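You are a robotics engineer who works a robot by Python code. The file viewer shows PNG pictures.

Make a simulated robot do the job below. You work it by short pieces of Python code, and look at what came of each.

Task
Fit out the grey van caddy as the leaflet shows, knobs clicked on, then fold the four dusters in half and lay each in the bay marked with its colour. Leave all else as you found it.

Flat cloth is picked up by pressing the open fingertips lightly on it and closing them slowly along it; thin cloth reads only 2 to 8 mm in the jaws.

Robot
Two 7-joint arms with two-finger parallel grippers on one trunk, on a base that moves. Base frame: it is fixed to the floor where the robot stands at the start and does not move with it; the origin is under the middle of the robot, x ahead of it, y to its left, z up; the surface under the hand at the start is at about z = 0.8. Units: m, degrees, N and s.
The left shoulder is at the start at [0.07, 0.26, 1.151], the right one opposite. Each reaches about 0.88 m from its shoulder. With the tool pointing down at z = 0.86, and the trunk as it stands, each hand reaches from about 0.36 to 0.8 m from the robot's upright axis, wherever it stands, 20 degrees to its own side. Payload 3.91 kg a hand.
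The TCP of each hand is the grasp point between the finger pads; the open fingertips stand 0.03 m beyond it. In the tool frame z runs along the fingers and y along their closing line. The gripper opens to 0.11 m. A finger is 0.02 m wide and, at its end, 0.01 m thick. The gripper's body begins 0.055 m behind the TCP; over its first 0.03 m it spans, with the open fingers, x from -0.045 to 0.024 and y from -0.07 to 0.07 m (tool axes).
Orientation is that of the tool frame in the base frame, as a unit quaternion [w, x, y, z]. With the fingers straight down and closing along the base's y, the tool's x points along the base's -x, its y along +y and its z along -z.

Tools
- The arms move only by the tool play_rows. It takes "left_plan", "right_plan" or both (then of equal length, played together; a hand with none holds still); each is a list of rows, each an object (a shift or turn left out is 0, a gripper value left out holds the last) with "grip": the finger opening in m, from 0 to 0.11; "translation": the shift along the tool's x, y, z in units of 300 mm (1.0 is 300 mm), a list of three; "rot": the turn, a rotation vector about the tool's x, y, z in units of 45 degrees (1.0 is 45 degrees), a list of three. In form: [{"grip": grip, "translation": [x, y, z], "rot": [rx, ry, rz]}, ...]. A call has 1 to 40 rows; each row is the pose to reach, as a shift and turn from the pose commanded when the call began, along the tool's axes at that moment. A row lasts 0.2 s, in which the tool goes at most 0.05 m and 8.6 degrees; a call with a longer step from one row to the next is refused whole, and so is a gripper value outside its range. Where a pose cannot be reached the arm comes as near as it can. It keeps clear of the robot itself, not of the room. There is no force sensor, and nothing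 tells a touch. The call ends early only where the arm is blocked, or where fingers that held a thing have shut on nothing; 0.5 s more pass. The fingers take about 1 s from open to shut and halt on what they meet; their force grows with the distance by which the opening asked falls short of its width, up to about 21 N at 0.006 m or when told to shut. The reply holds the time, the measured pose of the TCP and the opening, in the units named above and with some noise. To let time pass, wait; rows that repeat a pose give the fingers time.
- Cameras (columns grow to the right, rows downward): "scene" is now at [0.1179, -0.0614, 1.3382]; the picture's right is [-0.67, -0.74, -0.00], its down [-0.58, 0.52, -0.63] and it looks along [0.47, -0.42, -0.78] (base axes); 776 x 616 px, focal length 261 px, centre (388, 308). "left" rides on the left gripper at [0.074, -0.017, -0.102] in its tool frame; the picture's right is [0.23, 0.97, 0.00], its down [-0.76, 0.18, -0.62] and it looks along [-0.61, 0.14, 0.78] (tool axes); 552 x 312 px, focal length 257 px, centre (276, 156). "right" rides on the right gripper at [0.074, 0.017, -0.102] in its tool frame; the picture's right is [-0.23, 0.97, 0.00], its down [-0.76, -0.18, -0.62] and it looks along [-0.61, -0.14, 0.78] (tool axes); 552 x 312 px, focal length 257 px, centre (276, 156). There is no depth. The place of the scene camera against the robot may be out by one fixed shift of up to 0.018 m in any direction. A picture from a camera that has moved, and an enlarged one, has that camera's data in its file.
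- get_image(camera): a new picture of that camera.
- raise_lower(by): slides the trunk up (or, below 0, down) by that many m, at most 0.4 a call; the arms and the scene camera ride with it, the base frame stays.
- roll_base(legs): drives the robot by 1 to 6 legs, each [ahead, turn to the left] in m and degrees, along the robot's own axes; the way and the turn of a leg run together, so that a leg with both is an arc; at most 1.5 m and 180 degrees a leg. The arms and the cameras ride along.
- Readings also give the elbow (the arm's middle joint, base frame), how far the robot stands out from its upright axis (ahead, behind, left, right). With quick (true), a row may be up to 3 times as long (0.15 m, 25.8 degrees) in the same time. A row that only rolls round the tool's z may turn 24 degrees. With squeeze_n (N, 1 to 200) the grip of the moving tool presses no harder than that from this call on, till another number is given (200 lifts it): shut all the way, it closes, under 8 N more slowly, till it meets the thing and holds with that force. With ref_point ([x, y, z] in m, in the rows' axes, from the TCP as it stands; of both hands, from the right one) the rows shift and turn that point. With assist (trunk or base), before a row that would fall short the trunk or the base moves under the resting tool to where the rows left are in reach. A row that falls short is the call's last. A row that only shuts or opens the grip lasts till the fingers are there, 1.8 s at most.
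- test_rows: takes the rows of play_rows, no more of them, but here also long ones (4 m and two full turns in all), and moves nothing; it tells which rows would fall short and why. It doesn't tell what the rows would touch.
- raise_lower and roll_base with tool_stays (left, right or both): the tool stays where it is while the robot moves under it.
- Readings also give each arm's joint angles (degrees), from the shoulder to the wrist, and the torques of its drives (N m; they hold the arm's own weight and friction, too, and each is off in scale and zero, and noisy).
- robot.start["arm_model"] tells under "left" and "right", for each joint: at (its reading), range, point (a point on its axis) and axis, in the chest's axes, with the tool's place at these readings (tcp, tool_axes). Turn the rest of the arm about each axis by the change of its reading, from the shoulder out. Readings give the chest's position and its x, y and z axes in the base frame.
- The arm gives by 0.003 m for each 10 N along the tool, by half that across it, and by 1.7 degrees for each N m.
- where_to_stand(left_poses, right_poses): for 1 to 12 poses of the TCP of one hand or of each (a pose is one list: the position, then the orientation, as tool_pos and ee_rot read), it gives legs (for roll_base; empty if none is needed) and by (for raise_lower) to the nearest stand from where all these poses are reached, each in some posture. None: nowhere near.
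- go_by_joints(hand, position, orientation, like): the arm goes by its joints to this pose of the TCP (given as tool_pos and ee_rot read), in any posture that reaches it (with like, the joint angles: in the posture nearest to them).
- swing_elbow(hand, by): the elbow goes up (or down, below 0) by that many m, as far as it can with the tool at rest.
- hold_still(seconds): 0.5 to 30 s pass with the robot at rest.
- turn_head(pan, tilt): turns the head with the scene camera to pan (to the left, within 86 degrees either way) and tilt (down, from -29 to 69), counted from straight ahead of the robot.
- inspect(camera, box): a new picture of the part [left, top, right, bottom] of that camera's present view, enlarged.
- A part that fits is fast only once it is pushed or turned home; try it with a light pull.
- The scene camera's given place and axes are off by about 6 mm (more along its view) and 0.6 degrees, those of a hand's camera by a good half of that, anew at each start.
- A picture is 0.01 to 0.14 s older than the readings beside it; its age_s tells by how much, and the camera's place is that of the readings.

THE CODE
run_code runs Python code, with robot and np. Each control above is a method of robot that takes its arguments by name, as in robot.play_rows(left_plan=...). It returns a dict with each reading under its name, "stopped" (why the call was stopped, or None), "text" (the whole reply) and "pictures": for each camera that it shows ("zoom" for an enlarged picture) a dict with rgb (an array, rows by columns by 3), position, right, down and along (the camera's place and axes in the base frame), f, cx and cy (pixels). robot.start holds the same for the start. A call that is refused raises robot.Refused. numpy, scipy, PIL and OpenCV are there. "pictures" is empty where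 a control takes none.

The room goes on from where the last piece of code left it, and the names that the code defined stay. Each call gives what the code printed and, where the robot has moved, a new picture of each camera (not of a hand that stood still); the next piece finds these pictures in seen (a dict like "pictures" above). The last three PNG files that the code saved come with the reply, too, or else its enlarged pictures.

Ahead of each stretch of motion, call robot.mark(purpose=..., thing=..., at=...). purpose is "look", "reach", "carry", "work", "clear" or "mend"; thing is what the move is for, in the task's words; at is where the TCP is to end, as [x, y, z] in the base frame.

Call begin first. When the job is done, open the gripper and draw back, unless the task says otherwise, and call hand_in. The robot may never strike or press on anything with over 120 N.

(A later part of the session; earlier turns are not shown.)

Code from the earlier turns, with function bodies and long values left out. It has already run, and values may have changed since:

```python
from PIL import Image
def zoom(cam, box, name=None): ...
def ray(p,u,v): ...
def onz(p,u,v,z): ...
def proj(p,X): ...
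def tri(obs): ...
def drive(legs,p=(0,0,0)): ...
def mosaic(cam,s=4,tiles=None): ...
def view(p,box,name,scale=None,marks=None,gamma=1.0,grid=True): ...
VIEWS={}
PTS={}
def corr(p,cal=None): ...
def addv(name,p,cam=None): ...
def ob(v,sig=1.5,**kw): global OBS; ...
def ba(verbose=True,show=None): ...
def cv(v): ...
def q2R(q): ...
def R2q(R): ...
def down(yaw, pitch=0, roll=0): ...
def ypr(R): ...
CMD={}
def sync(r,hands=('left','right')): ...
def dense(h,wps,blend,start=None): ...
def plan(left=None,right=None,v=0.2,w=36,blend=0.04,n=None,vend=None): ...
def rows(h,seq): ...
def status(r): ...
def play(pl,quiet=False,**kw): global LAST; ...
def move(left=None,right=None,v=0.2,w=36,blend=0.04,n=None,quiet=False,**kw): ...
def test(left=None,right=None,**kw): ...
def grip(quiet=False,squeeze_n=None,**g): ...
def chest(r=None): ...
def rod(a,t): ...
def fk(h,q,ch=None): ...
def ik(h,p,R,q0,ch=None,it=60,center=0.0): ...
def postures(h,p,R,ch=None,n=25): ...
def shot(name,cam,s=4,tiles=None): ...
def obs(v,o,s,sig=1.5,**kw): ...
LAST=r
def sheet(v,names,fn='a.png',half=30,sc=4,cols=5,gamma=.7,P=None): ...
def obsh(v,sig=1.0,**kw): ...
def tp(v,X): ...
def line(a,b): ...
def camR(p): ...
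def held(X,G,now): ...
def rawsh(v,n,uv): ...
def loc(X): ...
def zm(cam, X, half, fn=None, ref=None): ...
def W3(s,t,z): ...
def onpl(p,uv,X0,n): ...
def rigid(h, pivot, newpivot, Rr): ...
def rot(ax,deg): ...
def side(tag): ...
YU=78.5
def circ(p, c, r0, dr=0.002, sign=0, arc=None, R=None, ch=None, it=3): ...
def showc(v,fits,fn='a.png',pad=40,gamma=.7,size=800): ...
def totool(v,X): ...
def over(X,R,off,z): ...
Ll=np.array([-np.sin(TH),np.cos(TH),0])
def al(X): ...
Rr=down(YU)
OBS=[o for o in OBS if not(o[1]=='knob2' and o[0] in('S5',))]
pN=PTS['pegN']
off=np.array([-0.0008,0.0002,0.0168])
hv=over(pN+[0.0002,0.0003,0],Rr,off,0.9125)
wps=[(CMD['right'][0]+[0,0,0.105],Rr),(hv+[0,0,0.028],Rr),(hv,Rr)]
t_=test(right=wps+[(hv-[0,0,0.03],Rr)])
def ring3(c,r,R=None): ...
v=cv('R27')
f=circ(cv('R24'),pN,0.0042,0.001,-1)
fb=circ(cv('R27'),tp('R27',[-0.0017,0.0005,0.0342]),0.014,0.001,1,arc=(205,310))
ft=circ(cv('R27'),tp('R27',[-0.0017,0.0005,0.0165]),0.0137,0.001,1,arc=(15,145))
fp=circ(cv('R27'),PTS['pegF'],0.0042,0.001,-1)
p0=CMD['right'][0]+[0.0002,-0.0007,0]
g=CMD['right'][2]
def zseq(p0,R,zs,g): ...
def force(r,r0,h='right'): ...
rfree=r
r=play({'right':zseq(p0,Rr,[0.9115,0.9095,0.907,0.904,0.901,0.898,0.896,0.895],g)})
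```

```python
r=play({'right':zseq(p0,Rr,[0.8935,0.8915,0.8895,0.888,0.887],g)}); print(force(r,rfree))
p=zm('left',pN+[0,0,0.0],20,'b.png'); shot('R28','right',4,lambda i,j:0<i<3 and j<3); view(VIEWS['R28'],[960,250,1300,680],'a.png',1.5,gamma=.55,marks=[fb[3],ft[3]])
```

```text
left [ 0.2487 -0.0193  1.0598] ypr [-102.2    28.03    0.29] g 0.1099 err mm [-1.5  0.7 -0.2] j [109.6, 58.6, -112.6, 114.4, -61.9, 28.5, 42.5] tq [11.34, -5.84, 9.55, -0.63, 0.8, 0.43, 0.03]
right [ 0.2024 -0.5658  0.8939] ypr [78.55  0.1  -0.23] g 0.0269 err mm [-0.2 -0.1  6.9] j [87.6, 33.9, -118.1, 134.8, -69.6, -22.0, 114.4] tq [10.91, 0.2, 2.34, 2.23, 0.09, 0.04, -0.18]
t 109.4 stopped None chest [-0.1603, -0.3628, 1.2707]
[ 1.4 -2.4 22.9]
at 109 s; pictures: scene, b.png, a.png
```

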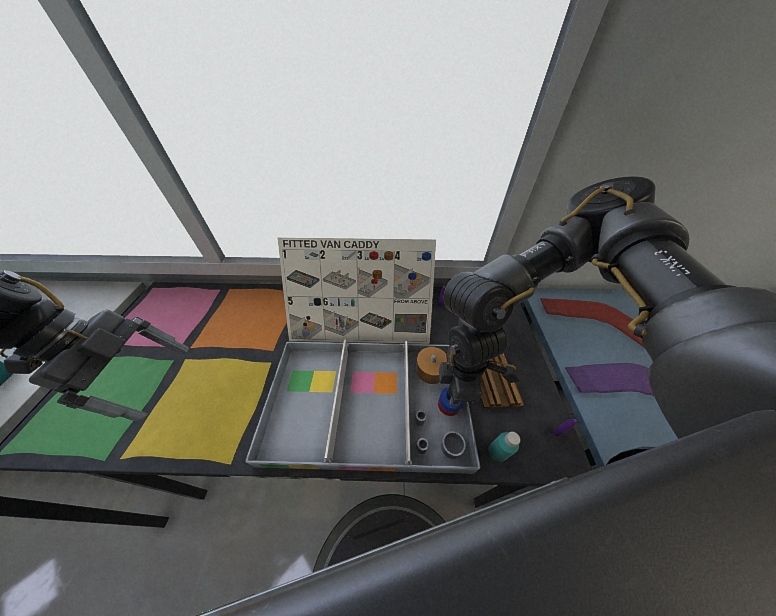

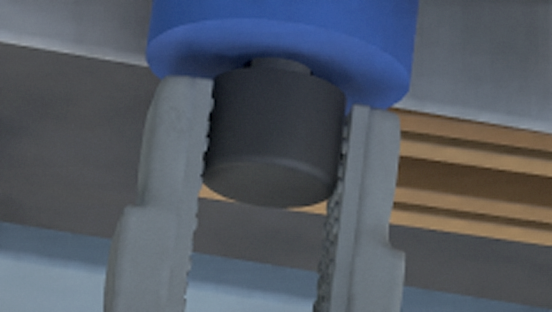

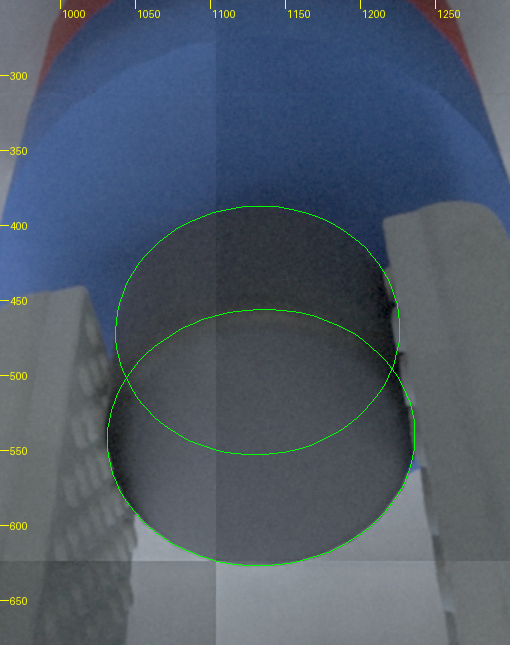

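```python
pb=p
r=play({'right':zseq(p0,Rr,[0.890,0.8935,0.896,0.8972],g)}); print(force(r,rfree))
p=zm('left',pN+[0,0,0.0],20)
Image.fromarray(np.vstack([pb['rgb'],p['rgb']])).resize((828,936)).save('a.png')
```

```text
left [ 0.2504 -0.0197  1.0596] ypr [-102.09   27.98    0.17] g 0.1099 err mm [ 0.2  0.3 -0.4] j [109.8, 58.6, -112.6, 114.4, -62.0, 28.6, 42.6] tq [12.02, -5.73, 9.7, -0.67, 0.63, 0.58, 0.06]
right [ 0.2025 -0.5659  0.8937] ypr [78.55  0.09 -0.07] g 0.0269 err mm [-0.1 -0.2 -3.5] j [87.7, 33.9, -118.0, 135.2, -69.7, -21.9, 114.8] tq [19.63, 1.39, 5.94, 4.9, -1.11, 0.1, -0.12]
t 110.3 stopped None chest [-0.1582, -0.3633, 1.27]
[ 1.4  2.7 -9.3]
at 110 s; pictures: scene, a.png
```

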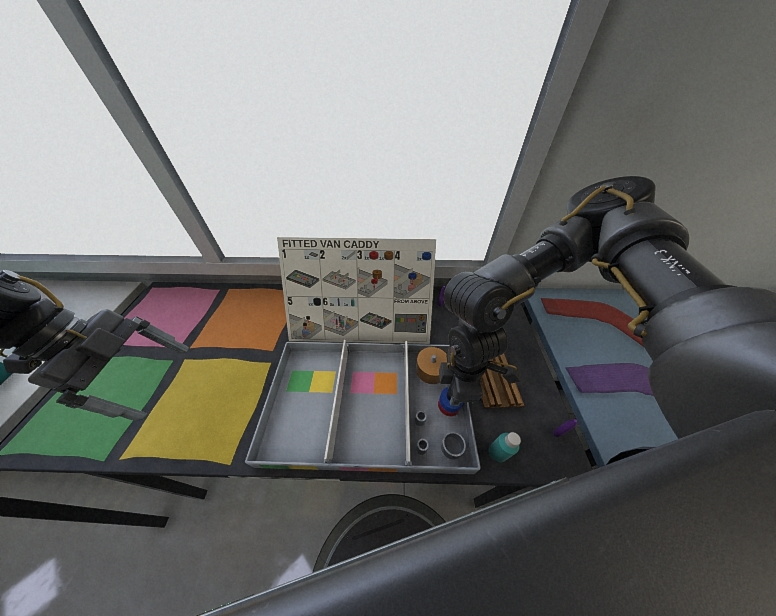

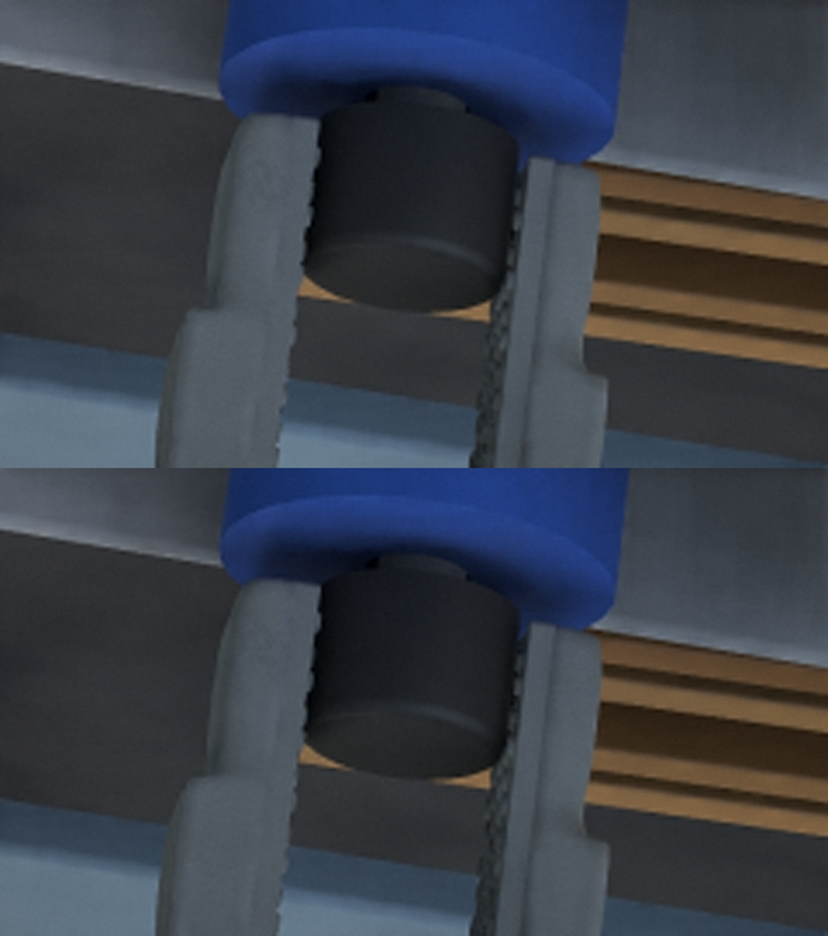

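```python
OBS=[o for o in OBS if not(o[1]=='knob2' and o[0]=='R5')]
k2=onz(cv('R17'),*[o[2] for o in OBS if o[0]=='R17' and o[1]=='knob2'][0],0.8168); print(k2,al(k2)); k2b=onz(cv('S21'),*[o[2] for o in OBS if o[0]=='S21' and o[1]=='knob2'][0],0.8168); print(k2b)
pF=PTS['pegF']; qn=LAST['right_joint angles']
Rk=down(-5,30); tk=np.array([k2[0],k2[1],0.7987+0.014])-Rk.apply([0,0,0.022]); print(tk)
print(ik('right',tk,Rk,[85,45,-118,55,-60,15,120],center=4)[:3])
for yaw in (-5,20,40,60,80,100,120):
    R_=down(yaw,30)
    for z in (0.873,0.92):
        q,e,mg,el=ik('right',np.array([pF[0],pF[1],z])-R_.apply([0,0,0.022]),R_,[88,33,-115,115,-68,-10,150-yaw],center=4); print(yaw,z,np.round(q),round(e,4),round(mg))
```

```text
[ 0.5513 -0.8828  0.8168] [ 0.7157 -0.7556  0.8168]
[ 0.5505 -0.8814  0.8168]
[ 0.5403 -0.8818  0.8318]
(array([ 64.1383,  52.0903, -87.7302,  52.7396, -36.2491,  -6.5601,  98.4069]), np.float64(7.687580262944188e-16), np.float64(47.750938320108354))
-5 0.873 [  89.   20. -128.  131.  -79.  -51.  172.] 0.2354 0
-5 0.92 [ 109.    3. -147.  137.  -53.  -49.  172.] 0.2715 0
20 0.873 [  80.   43. -114.  132.  -55.  -53.  151.] 0.0 12
20 0.92 [  95.   39. -124.  137.  -57.  -49.  164.] 0.0 7
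40 0.873 [  72.   54. -103.  129.  -43.  -41.  110.] 0.0 15
40 0.92 [  84.   54. -108.  134.  -49.  -38.  122.] 0.0 10
60 0.873 [ 70.  58. -99. 124. -41. -24.  86.] 0.0 20
60 0.92 [  81.   58. -103.  129.  -45.  -22.   94.] 0.0 15
80 0.873 [ 73.  57. -99. 117. -44.  -9.  66.] 0.0 27
80 0.92 [  82.   58. -102.  122.  -47.   -6.   73.] 0.0 22
100 0.873 [  78.   53. -103.  110.  -47.    5.   49.] 0.0 34
100 0.92 [  85.   54. -105.  114.  -49.    8.   54.] 0.0 30
120 0.873 [  83.   47. -110.  102.  -52.   16.   31.] 0.0 32
120 0.92 [  90.   48. -111.  107.  -53.   19.   35.] 0.0 31
at 110 s; pictures: none, as the robot has not moved
```

```python
pre=tk-Rk.apply([0,0,0.06])
p1=CMD['right'][0].copy()
wps=[(p1+[0,0,0.055],None,0.045),(np.array([0.42,-0.82,0.95]),down(10,22),0.048),(pre,Rk,0.048)]
t_=test(right=wps+[(tk,Rk)]); assert 'every row' in t_['text']
robot.mark(purpose="clear", thing="first knob", at=(p1+[0,0,.055]).tolist())
r=play({'right':[(p1-[0,0,0.003],Rr,0.045)]},quiet=True)
robot.mark(purpose="reach", thing="second knob", at=tk.tolist())
r=move(right=wps,v=0.2,w=38,blend=0.04)
shot('R29','right'); PTS['knob2']=k2
sheet('R29',['knob2'],'b.png',half=140,sc=3,cols=1,gamma=.5)
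```

```text
20 rows: every row is in reach
left [ 0.2498 -0.02    1.0599] ypr [-102.09   27.98    0.17] g 0.1099 err mm [-0.4  0.  -0.1] j [109.8, 58.6, -112.6, 114.4, -62.0, 28.6, 42.6] tq [11.35, -6.43, 9.5, -0.88, 0.71, 0.52, 0.04]
right [ 0.5107 -0.8799  0.8844] ypr [-4.7  30.05 -0.16] g 0.0479 err mm [ 0.2 -0.7  0.7] j [81.2, 60.0, -111.1, 71.7, -33.8, -8.0, 113.0] tq [18.12, 3.52, 7.23, 0.83, 0.91, -0.32, -0.25]
t 115.3 stopped None chest [-0.1591, -0.3637, 1.2698]
at 115 s; pictures: scene, right, b.png
```

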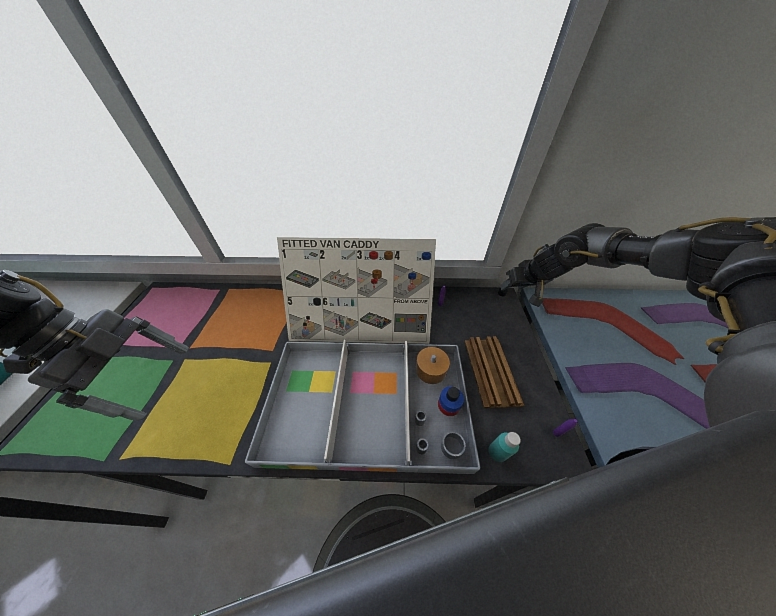

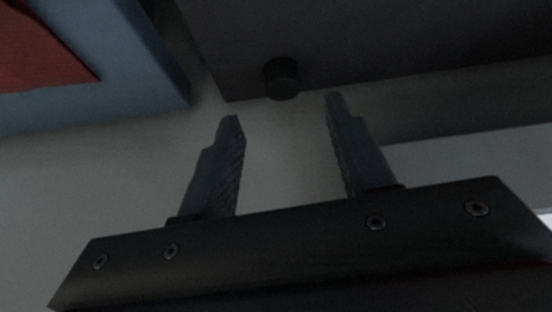

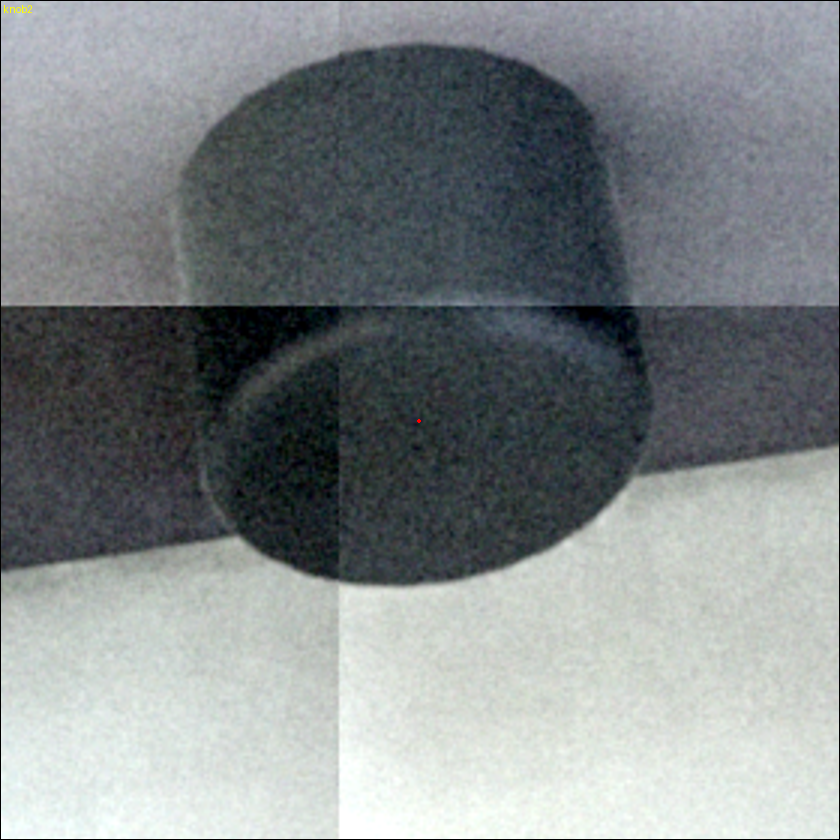

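```python
obsh('R29',1,knob2=(426,438))
X,e=tri([(cv(o[0]),*o[2]) for o in OBS if o[1]=='knob2' and o[0] in('R17','R29')]); print(X,e)
fb2=circ(cv('R29'),[X[0],X[1],0.7987],0.014,0.003,1,arc=(115,235)); print(fb2[:3])
ft2=circ(cv('R29'),[X[0],X[1],0.817],0.0137,0.003,1,arc=(-60,50)); print(ft2[:3])
showc('R29',[fb2,ft2],gamma=.5,size=600)
```

```text
[ 0.5491 -0.8823  0.8198] [array([0.6, 0.2]), array([-0.8,  0.1])]
(array([ 0.5534, -0.8829,  0.7987]), np.float64(0.013855485501545165), np.float64(0.032970165805671144))
(array([ 0.5117, -0.8778,  0.817 ]), np.float64(0.05147210854436863), np.float64(0.2706946936142097))
[ 0.5534 -0.8829  0.7987] r 13.86 med 0.033
[ 0.5117 -0.8778  0.817 ] r 51.47 med 0.271
at 115 s; pictures: a.png
```

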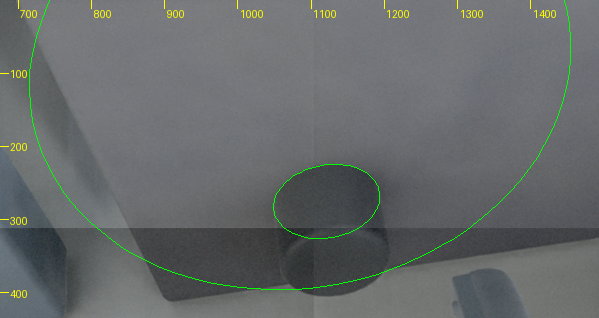

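```python
k2=np.array([0.5518,-0.8827,0.800]); tk=k2+[0,0,0.014]-Rk.apply([0,0,0.022])
r=move(right=[(tk,Rk,0.046)],v=0.08)
r=grip(right=0.0)
G3=(np.array(r['right_tool_pos']),q2R(r['right_ee_rot']))
shot('R30','right',4,lambda i,j:0<i<3 and j<3); v=cv('R30')
view(VIEWS['R30'],[960,300,1300,680],'a.png',2.2,gamma=.5,marks=[proj(v,ring3([k2[0],k2[1],z],0.014)) for z in (0.800,0.8177)])
```

```text
left [ 0.25   -0.02    1.0597] ypr [-102.09   27.98    0.17] g 0.1099 err mm [-0.2  0.  -0.3] j [109.6, 58.6, -112.6, 114.4, -61.9, 28.5, 42.6] tq [11.77, -6.14, 9.6, -0.75, 0.71, 0.54, 0.02]
right [ 0.5414 -0.8817  0.8333] ypr [-4.54 30.06 -0.32] g 0.0479 err mm [0.6 0.  0.2] j [74.5, 50.8, -113.0, 54.8, -27.1, -0.4, 112.4] tq [20.62, 5.49, 5.94, 0.27, 0.92, -0.32, -0.16]
t 117.1 stopped None chest [-0.1588, -0.3636, 1.2708]
left [ 0.2499 -0.02    1.0598] ypr [-102.09   27.98    0.17] g 0.1099 err mm [-0.3  0.  -0.2] j [109.6, 58.6, -112.6, 114.4, -61.9, 28.5, 42.6] tq [11.54, -5.98, 9.51, -0.64, 0.69, 0.51, 0.03]
right [ 0.5407 -0.8818  0.833 ] ypr [-4.93 30.04  0.26] g 0.0273 err mm [-0.1 -0.1 -0.1] j [74.3, 51.0, -112.8, 54.9, -26.9, 0.0, 112.4] tq [19.92, 4.65, 5.61, -0.5, 0.92, -0.13, -0.16]
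t 117.8 stopped None chest [-0.1589, -0.3637, 1.2708]
at 118 s; pictures: scene, right, a.png
```

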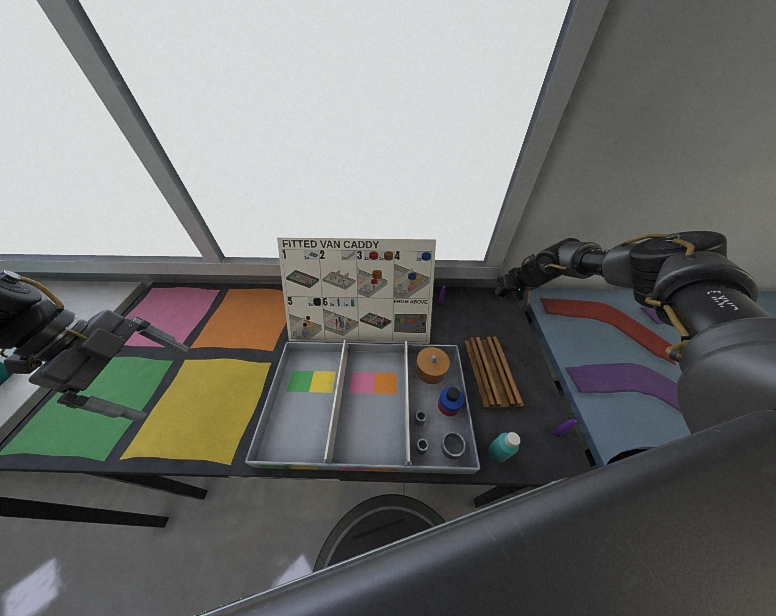

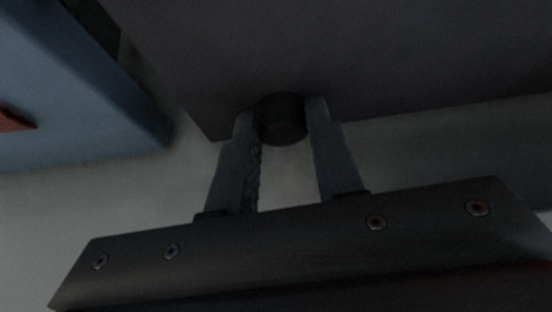

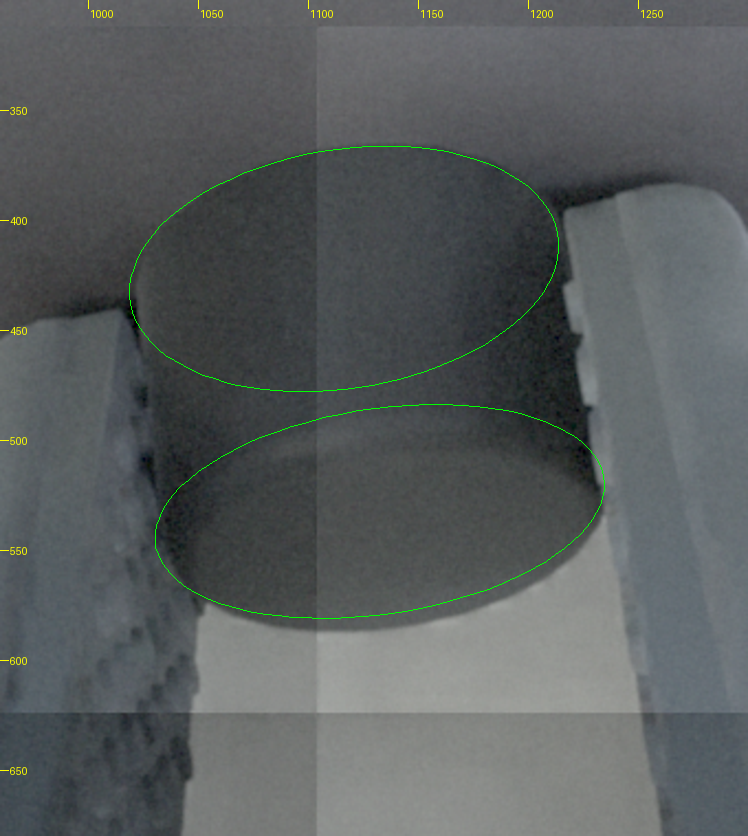

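```python
kb=G3[1].inv().apply(k2-G3[0]); kax=G3[1].inv().apply([0,0,1.]); print(kb,kax)
Rp=down(YU,30); pF=np.array([0.3045,-0.5490,0.8732])
hv=np.array([pF[0],pF[1],0.8795])-Rp.apply(kb)
p1=CMD['right'][0].copy()
wps=[(p1+[-0.035,0.005,0.075],Rk),(hv+[0.01,-0.015,0.035],down(YU-6,30)),(hv+[0,0,0.015],Rp),(hv,Rp)]
t_=test(right=wps+[(hv-[0,0,0.03],Rp)]); assert 'every row' in t_['text']
robot.mark(purpose="carry", thing="second knob", at=(hv-[0,0,.02]).tolist())
r=move(right=wps,v=0.16,w=38,blend=0.03)
shot('R31','right'); v=cv('R31')
Kb=tp('R31',kb); print(Kb)
view(VIEWS['R31'],[940,150,1320,680],'a.png',1.7,gamma=.55,marks=[proj(v,ring3(Kb+[0,0,z],0.014)) for z in (0,0.0183)]+[proj(v,ring3([pF[0],pF[1],z],0.006)) for z in (0.854,0.870)])
shot('L31','left',6,lambda i,j:2<i<4 and 2<j<4); shot('S31','scene',4,lambda i,j:i==2 and j==2)
VIEWS['L31']['dv']=VIEWS['L21']['dv']; VIEWS['S31']['dv']=VIEWS['S21']['dv']
for nm,fn,hf in (('L31','b.png',90),('S31','c.png',50)):
    v=cv(nm); c_=proj(v,Kb)
    view(VIEWS[nm],[*(c_-hf),*(c_+hf)],fn,400/hf,gamma=.55,marks=[proj(v,ring3(Kb+[0,0,z],0.014)) for z in (0,0.0183)]+[proj(v,ring3([pF[0],pF[1],z],0.006)) for z in (0.854,0.870)])
```

```text
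[ 0.0069 -0.0001  0.0341] [-0.5006  0.0039 -0.8657]
19 rows: every row is in reach
left [ 0.2499 -0.0201  1.0598] ypr [-102.09   27.98    0.17] g 0.1099 err mm [-0.3 -0.1 -0.2] j [109.5, 58.6, -112.6, 114.4, -61.8, 28.4, 42.5] tq [11.62, -5.78, 9.49, -0.66, 0.72, 0.51, 0.02]
right [ 0.3009 -0.5608  0.9123] ypr [78.34 29.99 -0.07] g 0.0273 err mm [-1.3 -0.9 -0.2] j [85.9, 55.9, -115.3, 120.2, -36.1, -8.4, 72.1] tq [16.68, 1.86, 7.25, 3.85, 0.82, 0.14, -0.11]
t 122.1 stopped None chest [-0.1589, -0.3636, 1.2718]
[ 0.3033 -0.5499  0.8793]
at 122 s; pictures: scene, right, a.png, b.png, c.png
```

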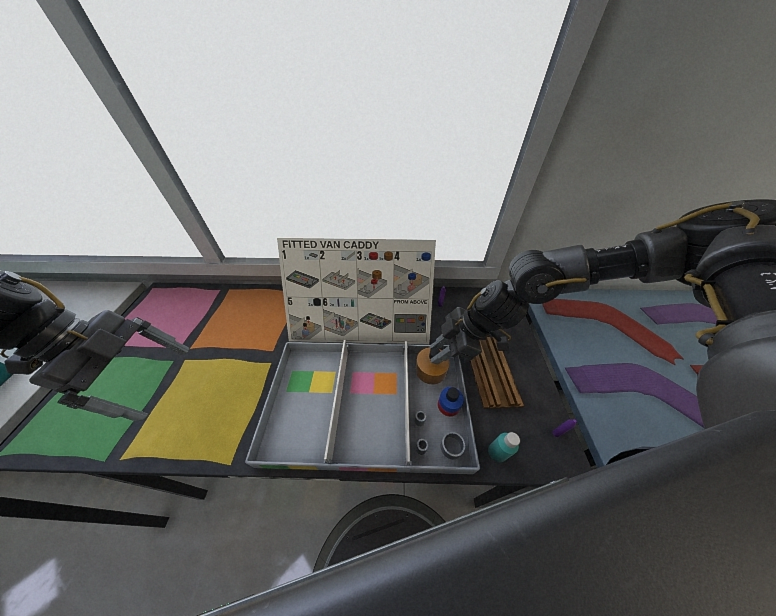

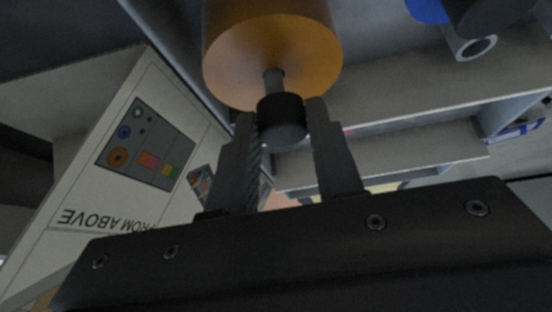

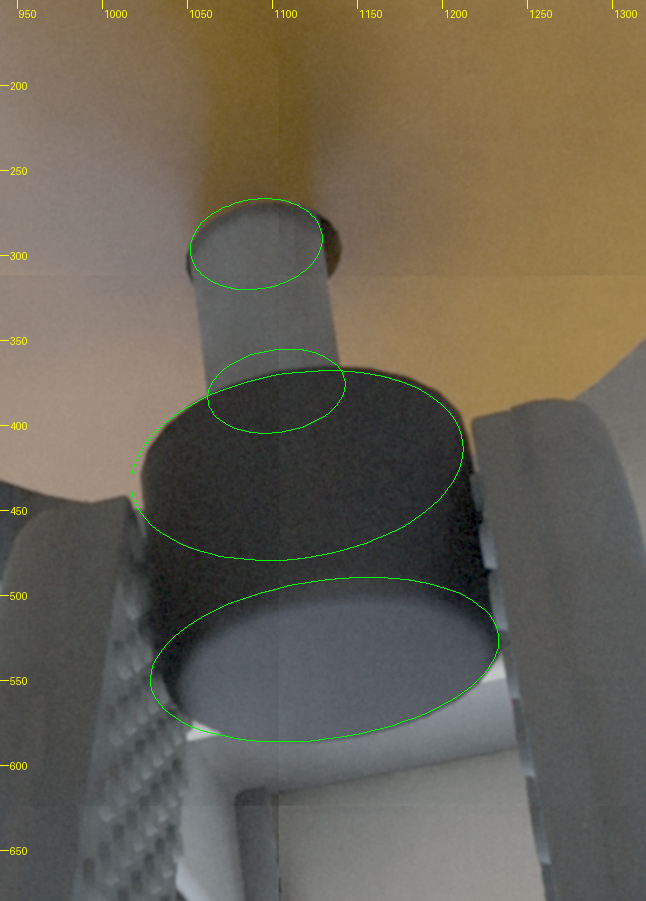

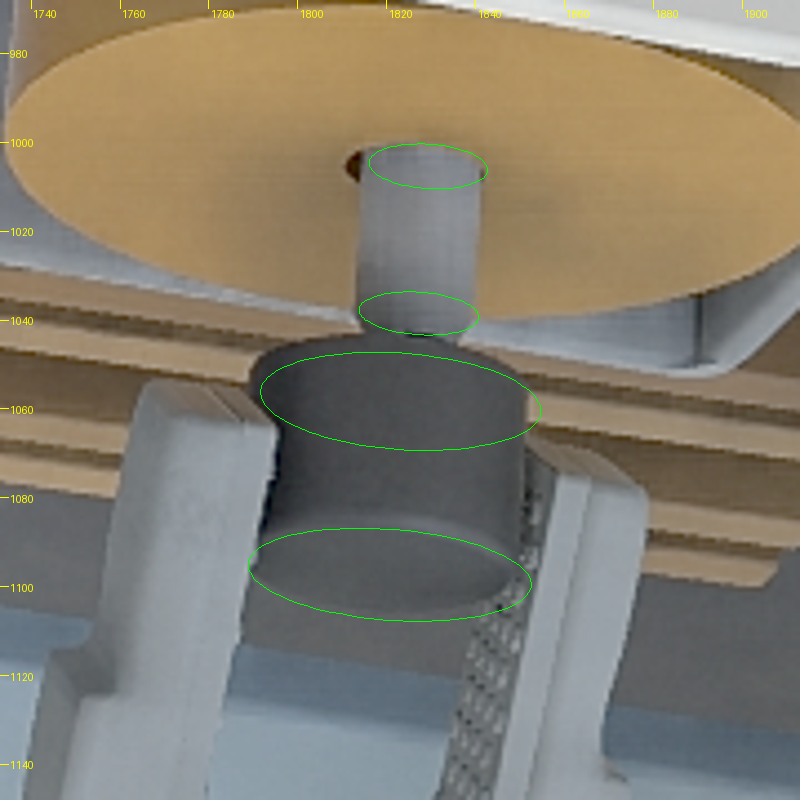

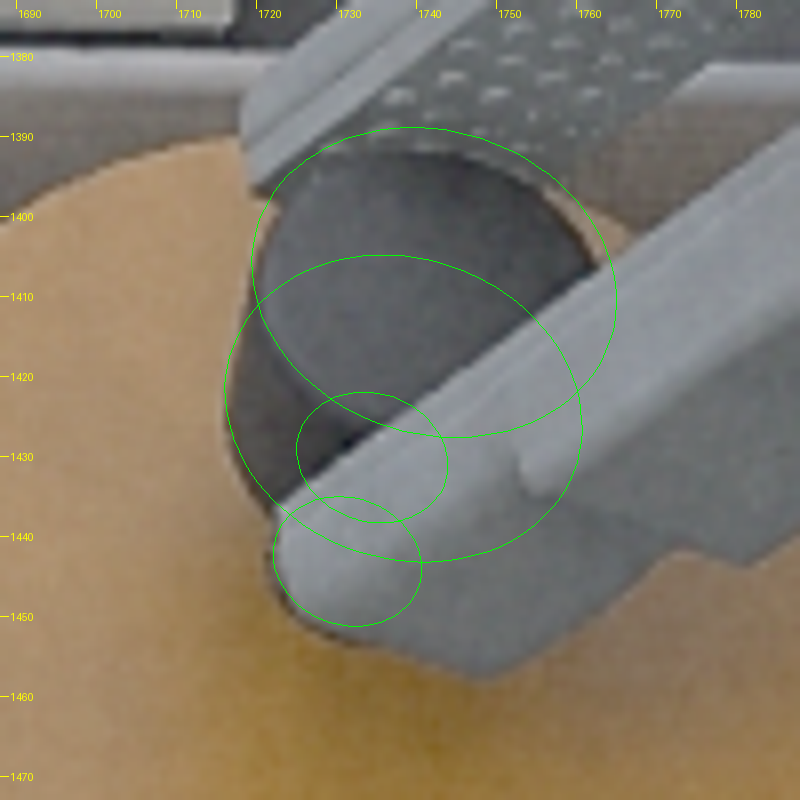

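```python
p0=CMD['right'][0]+[0.0005,0,0]; g=CMD['right'][2]; rfree=r
robot.mark(purpose="work", thing="second knob", at=[p0[0],p0[1],0.893])
seq=zseq(p0,Rp,[0.912,0.9105,0.908,0.905,0.902,0.899,0.896,0.8935],g)
r=play({'right':seq}); print(force(r,rfree))
assert force(r,rfree)[2]<12
r=play({'right':[(np.array([p0[0],p0[1],z])+Ll*dl,Rp,g) for z,dl in ((0.8915,.0003),(0.8895,.0007),(0.888,.001),(0.8868,.0012))]}); print(force(r,rfree))
pb=zm('left',pF,20); Image.fromarray(pb['rgb']).save('a.png')
```

```text
left [ 0.2497 -0.02    1.0599] ypr [-102.09   27.98    0.17] g 0.1099 err mm [-0.5  0.  -0.1] j [109.5, 58.6, -112.7, 114.4, -61.8, 28.4, 42.5] tq [11.38, -5.88, 9.5, -0.66, 0.76, 0.5, 0.02]
right [ 0.3027 -0.5601  0.8954] ypr [78.54 29.93 -0.22] g 0.0273 err mm [ 0.  -0.2  1.9] j [83.3, 55.1, -115.4, 118.1, -34.3, -8.8, 70.0] tq [14.64, 2.19, 6.44, 3.06, 0.63, 0.06, -0.19]
t 123.8 stopped None chest [-0.1591, -0.3635, 1.2719]
[-0.7 -0.2  4.9]
left [ 0.2487 -0.0203  1.0602] ypr [-102.2    28.03    0.29] g 0.1099 err mm [-1.5 -0.3  0.2] j [109.5, 58.6, -112.7, 114.4, -61.8, 28.4, 42.5] tq [11.43, -5.98, 9.58, -0.66, 0.77, 0.48, 0.04]
right [ 0.3026 -0.5604  0.8942] ypr [78.51 30.2  -0.43] g 0.0273 err mm [-0.3 -1.7  7.4] j [82.9, 55.2, -115.2, 117.8, -33.9, -8.9, 69.5] tq [9.45, 0.22, 3.38, 2.6, -0.12, -0.03, -0.19]
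t 124.7 stopped None chest [-0.1605, -0.3638, 1.272]
[-1.  -5.4 19.1]
at 125 s; pictures: scene, right, a.png
```

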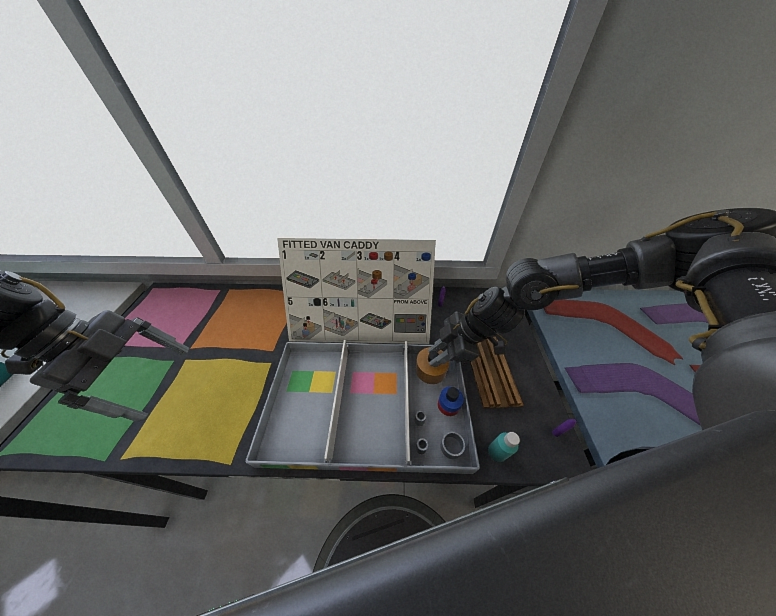

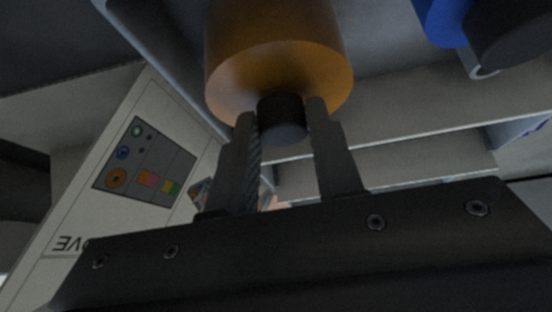

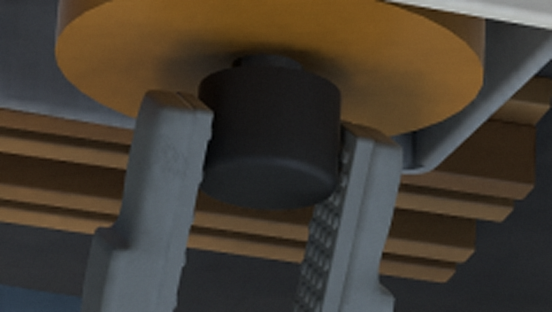

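```python
r=play({'right':[(np.array([p0[0],p0[1],z])+Ll*dl,Rp,g) for z,dl in ((0.890,.0005),(0.8935,0),(0.896,-.0004),(0.8973,-.0006))]}); print(force(r,rfree))
p=zm('left',pF,20); Image.fromarray(np.vstack([pb['rgb'],p['rgb']])).resize((828,936)).save('a.png')
for n in ('mk1','mk2','cap','ring','slvN','slvF'): print(n,PTS[n],al(PTS[n]))
```

```text
left [ 0.2506 -0.0196  1.0595] ypr [-102.08   28.06    0.09] g 0.1099 err mm [ 0.4  0.4 -0.5] j [109.6, 58.6, -112.6, 114.4, -61.9, 28.5, 42.5] tq [11.9, -5.7, 9.61, -0.66, 0.67, 0.56, 0.03]
right [ 0.3027 -0.5603  0.8943] ypr [78.39 30.01 -0.25] g 0.0273 err mm [ 0.1  0.2 -3. ] j [83.0, 55.4, -115.1, 118.3, -34.3, -9.2, 69.9] tq [18.49, 2.62, 8.18, 4.74, 0.7, 0.6, -0.06]
t 125.7 stopped None chest [-0.1578, -0.3633, 1.2715]
[ 2.1  2.5 -6.9]
mk1 [ 0.0969 -0.7935  0.8833] [ 0.2526 -0.7585  0.8833]
mk2 [ 0.5381 -0.6516  0.8829] [ 0.6568 -0.5317  0.8829]
cap [ 0.0829 -0.6395  0.9032] [ 0.2083 -0.6103  0.9032]
ring [ 0.1093 -0.541   0.8339] [ 0.2147 -0.5085  0.8339]
slvN [ 0.1185 -0.4734  0.8405] [ 0.2102 -0.4404  0.8405]
slvF [ 0.1772 -0.4852  0.8405] [ 0.2701 -0.4403  0.8405]
at 126 s; pictures: scene, a.png
```

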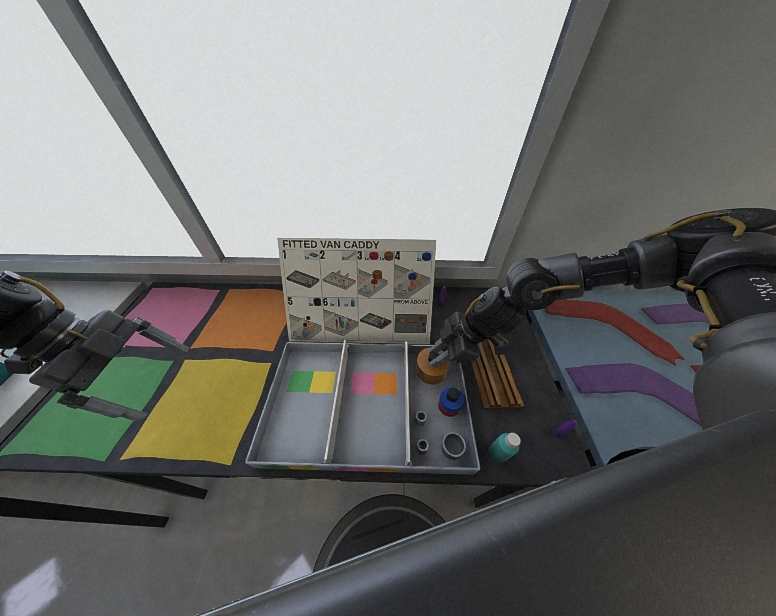

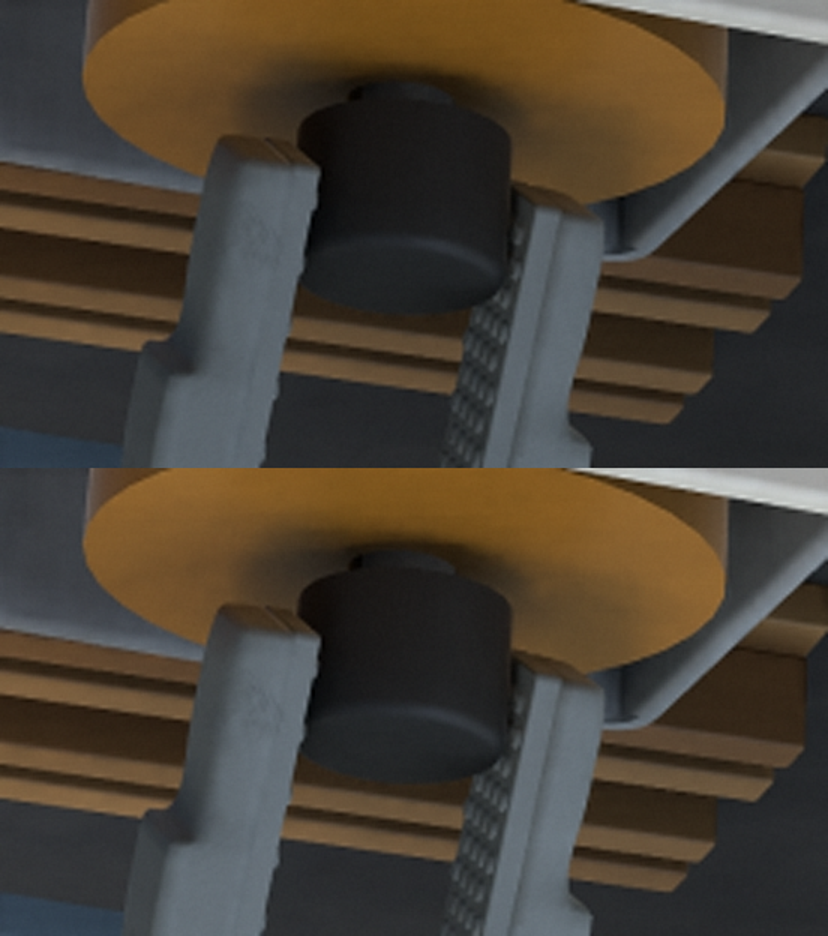

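```python
m2=PTS['mk2'].copy(); Rm=down(38.5,32)
tk=np.array([m2[0],m2[1],0.856])-Rm.apply([0,0,0.018]); pre=tk-Rm.apply([0,0,0.06])
p1=CMD['right'][0].copy()
wps=[(p1-Rp.apply([0,0,0.05]),None,0.044),(np.array([0.42,-0.70,0.945]),down(48,31),0.04),(pre,Rm,0.038)]
sF=PTS['slvF']; Rs=down(98,32)
t_=test(right=wps+[(tk,Rm),(pre+[0,0,.04],Rm),(np.array([sF[0],sF[1],0.96])-Rs.apply([0,0,.018]),Rs),(np.array([sF[0],sF[1],0.862])-Rs.apply([0,0,.018]),Rs)]); assert 'every row' in t_['text']
robot.mark(purpose="clear", thing="second knob", at=wps[0][0].tolist())
r=play({'right':[(p1-[0,0,0.003],Rp,0.044)]},quiet=True)
robot.mark(purpose="reach", thing="far marker", at=tk.tolist())
r=move(right=wps,v=0.18,w=38,blend=0.035)
shot('R32','right'); v=cv('R32'); c_=proj(v,m2-[0,0,.04])
view(VIEWS['R32'],[c_[0]-200,0,c_[0]+200,c_[1]+350],'a.png',1.3,gamma=.55,marks=[proj(v,ring3([m2[0],m2[1],z],rr)) for z,rr in ((0.7995,.0075),(0.868,.0075),(0.8829,.0035))])
```

```text
27 rows: every row is in reach
left [ 0.25   -0.0202  1.0598] ypr [-102.09   27.98    0.17] g 0.1099 err mm [-0.2 -0.2 -0.2] j [109.9, 58.6, -112.5, 114.4, -62.0, 28.7, 42.6] tq [11.41, -6.36, 9.64, -0.86, 0.73, 0.54, 0.03]
right [ 0.5056 -0.6772  0.9226] ypr [38.79 31.83 -0.13] g 0.0381 err mm [-0.2  0.1  0.5] j [86.4, 53.2, -110.5, 86.2, -34.7, -0.7, 89.7] tq [20.23, 1.54, 8.44, 1.66, 0.96, -0.07, -0.15]
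t 129.4 stopped None chest [-0.1588, -0.3637, 1.2691]
at 129 s; pictures: scene, right, a.png
```

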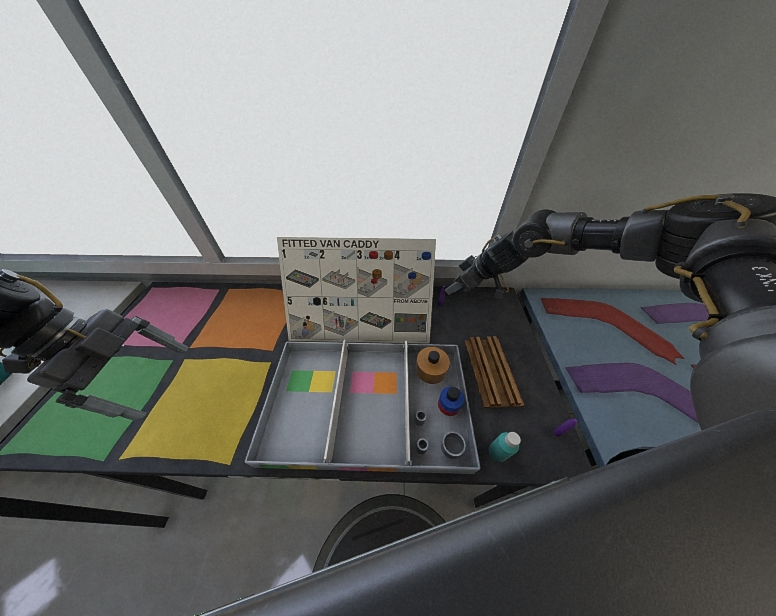

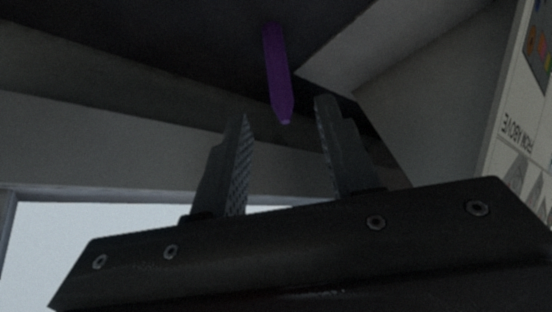

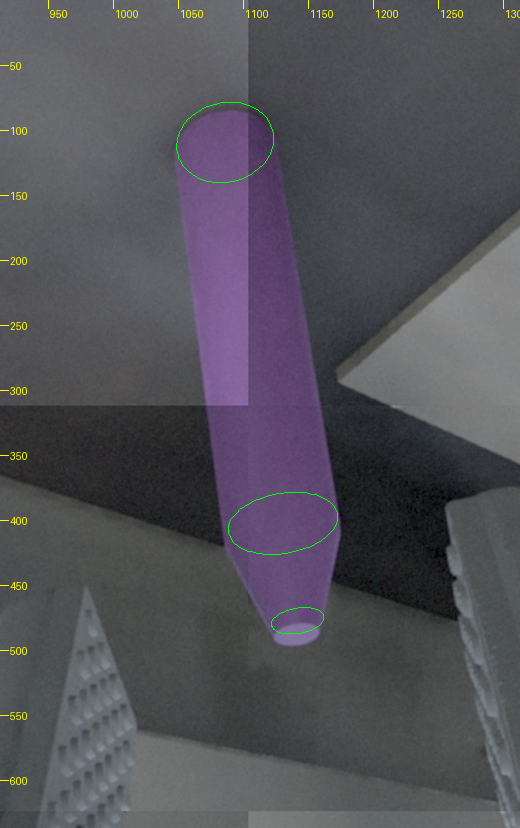

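```python
ob('R32',1,mk2=(913+296/1.3,633/1.3)); print(c_)
ob('R32',1,mk2=(int(c_[0]-200)+296/1.3,633/1.3))
ba(show=['mk2','mk1','slvF','slvN','ring','cap'])
m2=PTS['mk2'].copy()
tk=np.array([m2[0],m2[1],0.856])-Rm.apply([0,0,0.018])
r=move(right=[(tk,Rm,0.035)],v=0.08)
shot('R33','right'); v=cv('R33'); c_=proj(v,m2-[0,0,.04])
view(VIEWS['R33'],[900,0,1350,800],'a.png',1.1,gamma=.55,marks=[proj(v,ring3([m2[0],m2[1],z],rr)) for z,rr in ((0.7995,.0078),(0.8695,.0078),(m2[2],.003))])
```

```text
[1113.1718  287.767 ]
scene [ 1.2 14.2  5.2] [0.19 0.22 0.43] sd [1.  1.1 0.6] [0.09 0.08 0.06]
left [-0.1  0.7 -5.5] [ 0.14  0.03 -0.06] sd [0.5 0.4 0.6] [0.06 0.05 0.07]
right [-2.4 -1.8  2.2] [ 0.1  -0.48  0.36] sd [0.3 0.3 0.4] [0.07 0.06 0.05]
cap [ 0.0828 -0.6394  0.9035] [0.5 0.7 1. ] L4:1.6 S4:1.8 S5:0.6 L6:0.8
mk1 [ 0.0969 -0.7935  0.8837] [0.3 0.3 0.5] S4:1.1 R4:1.0 S5:2.0 R6:0.2 R25:0.1
mk2 [ 0.5381 -0.6519  0.8842] [0.8 0.4 0.7] S4:1.2 R5:0.6 S5:0.7 S21:0.5 R32:0.4
ring [ 0.1093 -0.541   0.8341] [0.4 0.3 0.6] L4:3.8 S4:1.0 S5:0.2 R12:0.4
slvF [ 0.1773 -0.4852  0.8407] [0.3 0.2 0.5] L4:1.3 S4:1.3 S5:0.5 L6:0.1 R6:0.4 R12:0.1 S21:0.5
slvN [ 0.1185 -0.4734  0.8407] [0.3 0.3 0.5] L4:0.3 S4:0.6 S5:0.6 L6:0.6 R6:0.6 R12:0.3 R15:0.3 S21:0.4 R23:0.1
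big: [('L4', 'ring', array([-3.7,  0.7])), ('R6', 'sRn_l', array([1.7, 2.4])), ('R6', 'sRn_r', array([1.9, 2. ]))]
left [ 0.2499 -0.02    1.0598] ypr [-102.09   27.98    0.17] g 0.1099 err mm [-0.3  0.  -0.2] j [109.6, 58.6, -112.6, 114.4, -61.9, 28.5, 42.5] tq [11.65, -5.91, 9.49, -0.8, 0.71, 0.52, 0.03]
right [ 0.5303 -0.6574  0.8717] ypr [38.67 31.84 -0.1 ] g 0.0353 err mm [-0.3  0.4  0.4] j [80.1, 45.9, -111.2, 75.4, -29.1, 1.2, 88.2] tq [21.53, 3.29, 7.64, 1.05, 1.05, 0.06, -0.18]
t 131.2 stopped None chest [-0.1589, -0.3635, 1.2713]
at 131 s; pictures: scene, right, a.png
```

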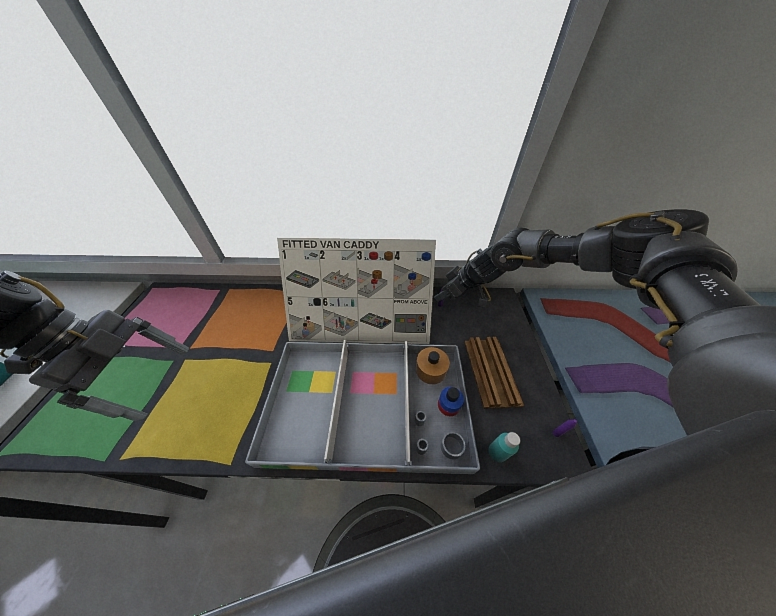

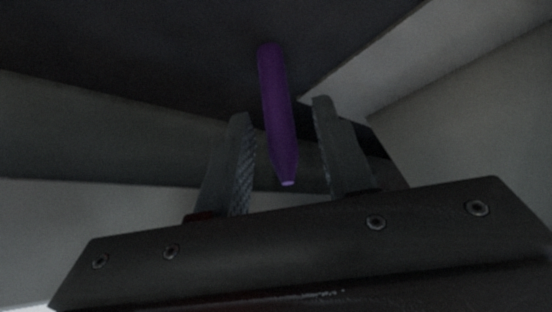

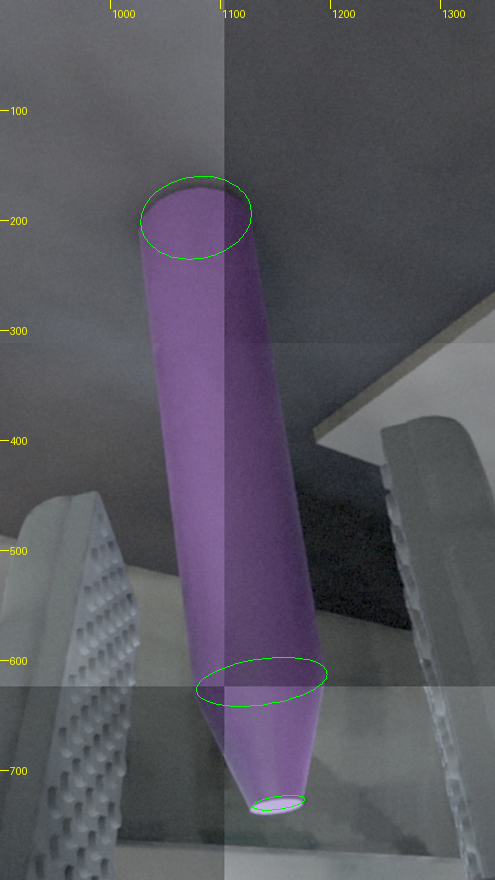

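```python
ob('R33',1,mk2=(900+277/1.1,805/1.1))
r=grip(right=0.0,squeeze_n=15)
G4=(np.array(r['right_tool_pos']),q2R(r['right_ee_rot']))
mb=G4[1].inv().apply(np.array([m2[0],m2[1],0.7995])-G4[0]); mb[1]=0.0002; print(mb)
sF=PTS['slvF']
hv=np.array([sF[0],sF[1],0.847])-Rs.apply(mb); p1=CMD['right'][0].copy()
wps=[(p1+[-0.01,-0.01,0.04],Rm),(p1+[-0.09,-0.04,0.10],down(48,32)),(hv+[0,0,0.058],Rs),(hv,Rs)]
t_=test(right=wps+[(hv-[0,0,0.04],Rs)]); assert 'every row' in t_['text']
robot.mark(purpose="carry", thing="far marker", at=(hv-[0,0,.04]).tolist())
r=move(right=wps,v=0.18,w=36,blend=0.025)
shot('R34','right'); v=cv('R34'); Mb=tp('R34',mb); print(Mb-sF)
def mkmarks(v,Mb,s): return [proj(v,ring3(Mb+[0,0,z],rr)) for z,rr in ((0.002,.0076),(0.0705,.0076),(0.085,.003))]+[proj(v,ring3(s,0.0086))]
view(VIEWS['R34'],[900,0,1350,800],'a.png',1.1,gamma=.55,marks=mkmarks(v,Mb,sF))
shot('S34','scene',4,lambda i,j:i==2 and j==2); VIEWS['S34']['dv']=VIEWS['S21']['dv']; v=cv('S34'); c_=proj(v,sF)
view(VIEWS['S34'],[*(c_-[50,70]),*(c_+[60,40])],'b.png',7,gamma=.55,marks=mkmarks(v,Mb,sF))
```

```text
left [ 0.2499 -0.0201  1.0598] ypr [-102.09   27.98    0.17] g 0.1099 err mm [-0.3 -0.1 -0.2] j [109.6, 58.6, -112.6, 114.4, -61.9, 28.5, 42.5] tq [11.62, -5.85, 9.59, -0.68, 0.7, 0.52, 0.04]
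right [ 0.5306 -0.6582  0.8717] ypr [38.67 31.84 -0.1 ] g 0.015 err mm [-0.  -0.4  0.4] j [80.1, 45.9, -111.1, 75.3, -29.2, 1.4, 88.0] tq [21.48, 2.82, 7.69, 0.84, 0.92, 0.05, -0.19]
t 132.4 stopped None chest [-0.1589, -0.3637, 1.2713]
[0.0298 0.0002 0.0665]
18 rows: every row is in reach
left [ 0.25   -0.0197  1.0597] ypr [-102.09   27.98    0.17] g 0.1099 err mm [-0.2  0.3 -0.3] j [109.6, 58.6, -112.6, 114.4, -61.9, 28.5, 42.6] tq [11.42, -6.07, 9.55, -0.83, 0.72, 0.56, 0.03]
right [ 0.1782 -0.4959  0.919 ] ypr [98.42 32.1  -0.23] g 0.015 err mm [-0.6 -0.8 -0.2] j [82.2, 49.4, -116.0, 136.5, -37.0, -17.7, 68.0] tq [15.21, 2.39, 6.04, 5.31, 0.85, 0.23, -0.1]
t 136.5 stopped None chest [-0.1588, -0.3633, 1.2708]
[-0.0005 -0.0006  0.0061]
at 137 s; pictures: scene, right, a.png, b.png
```

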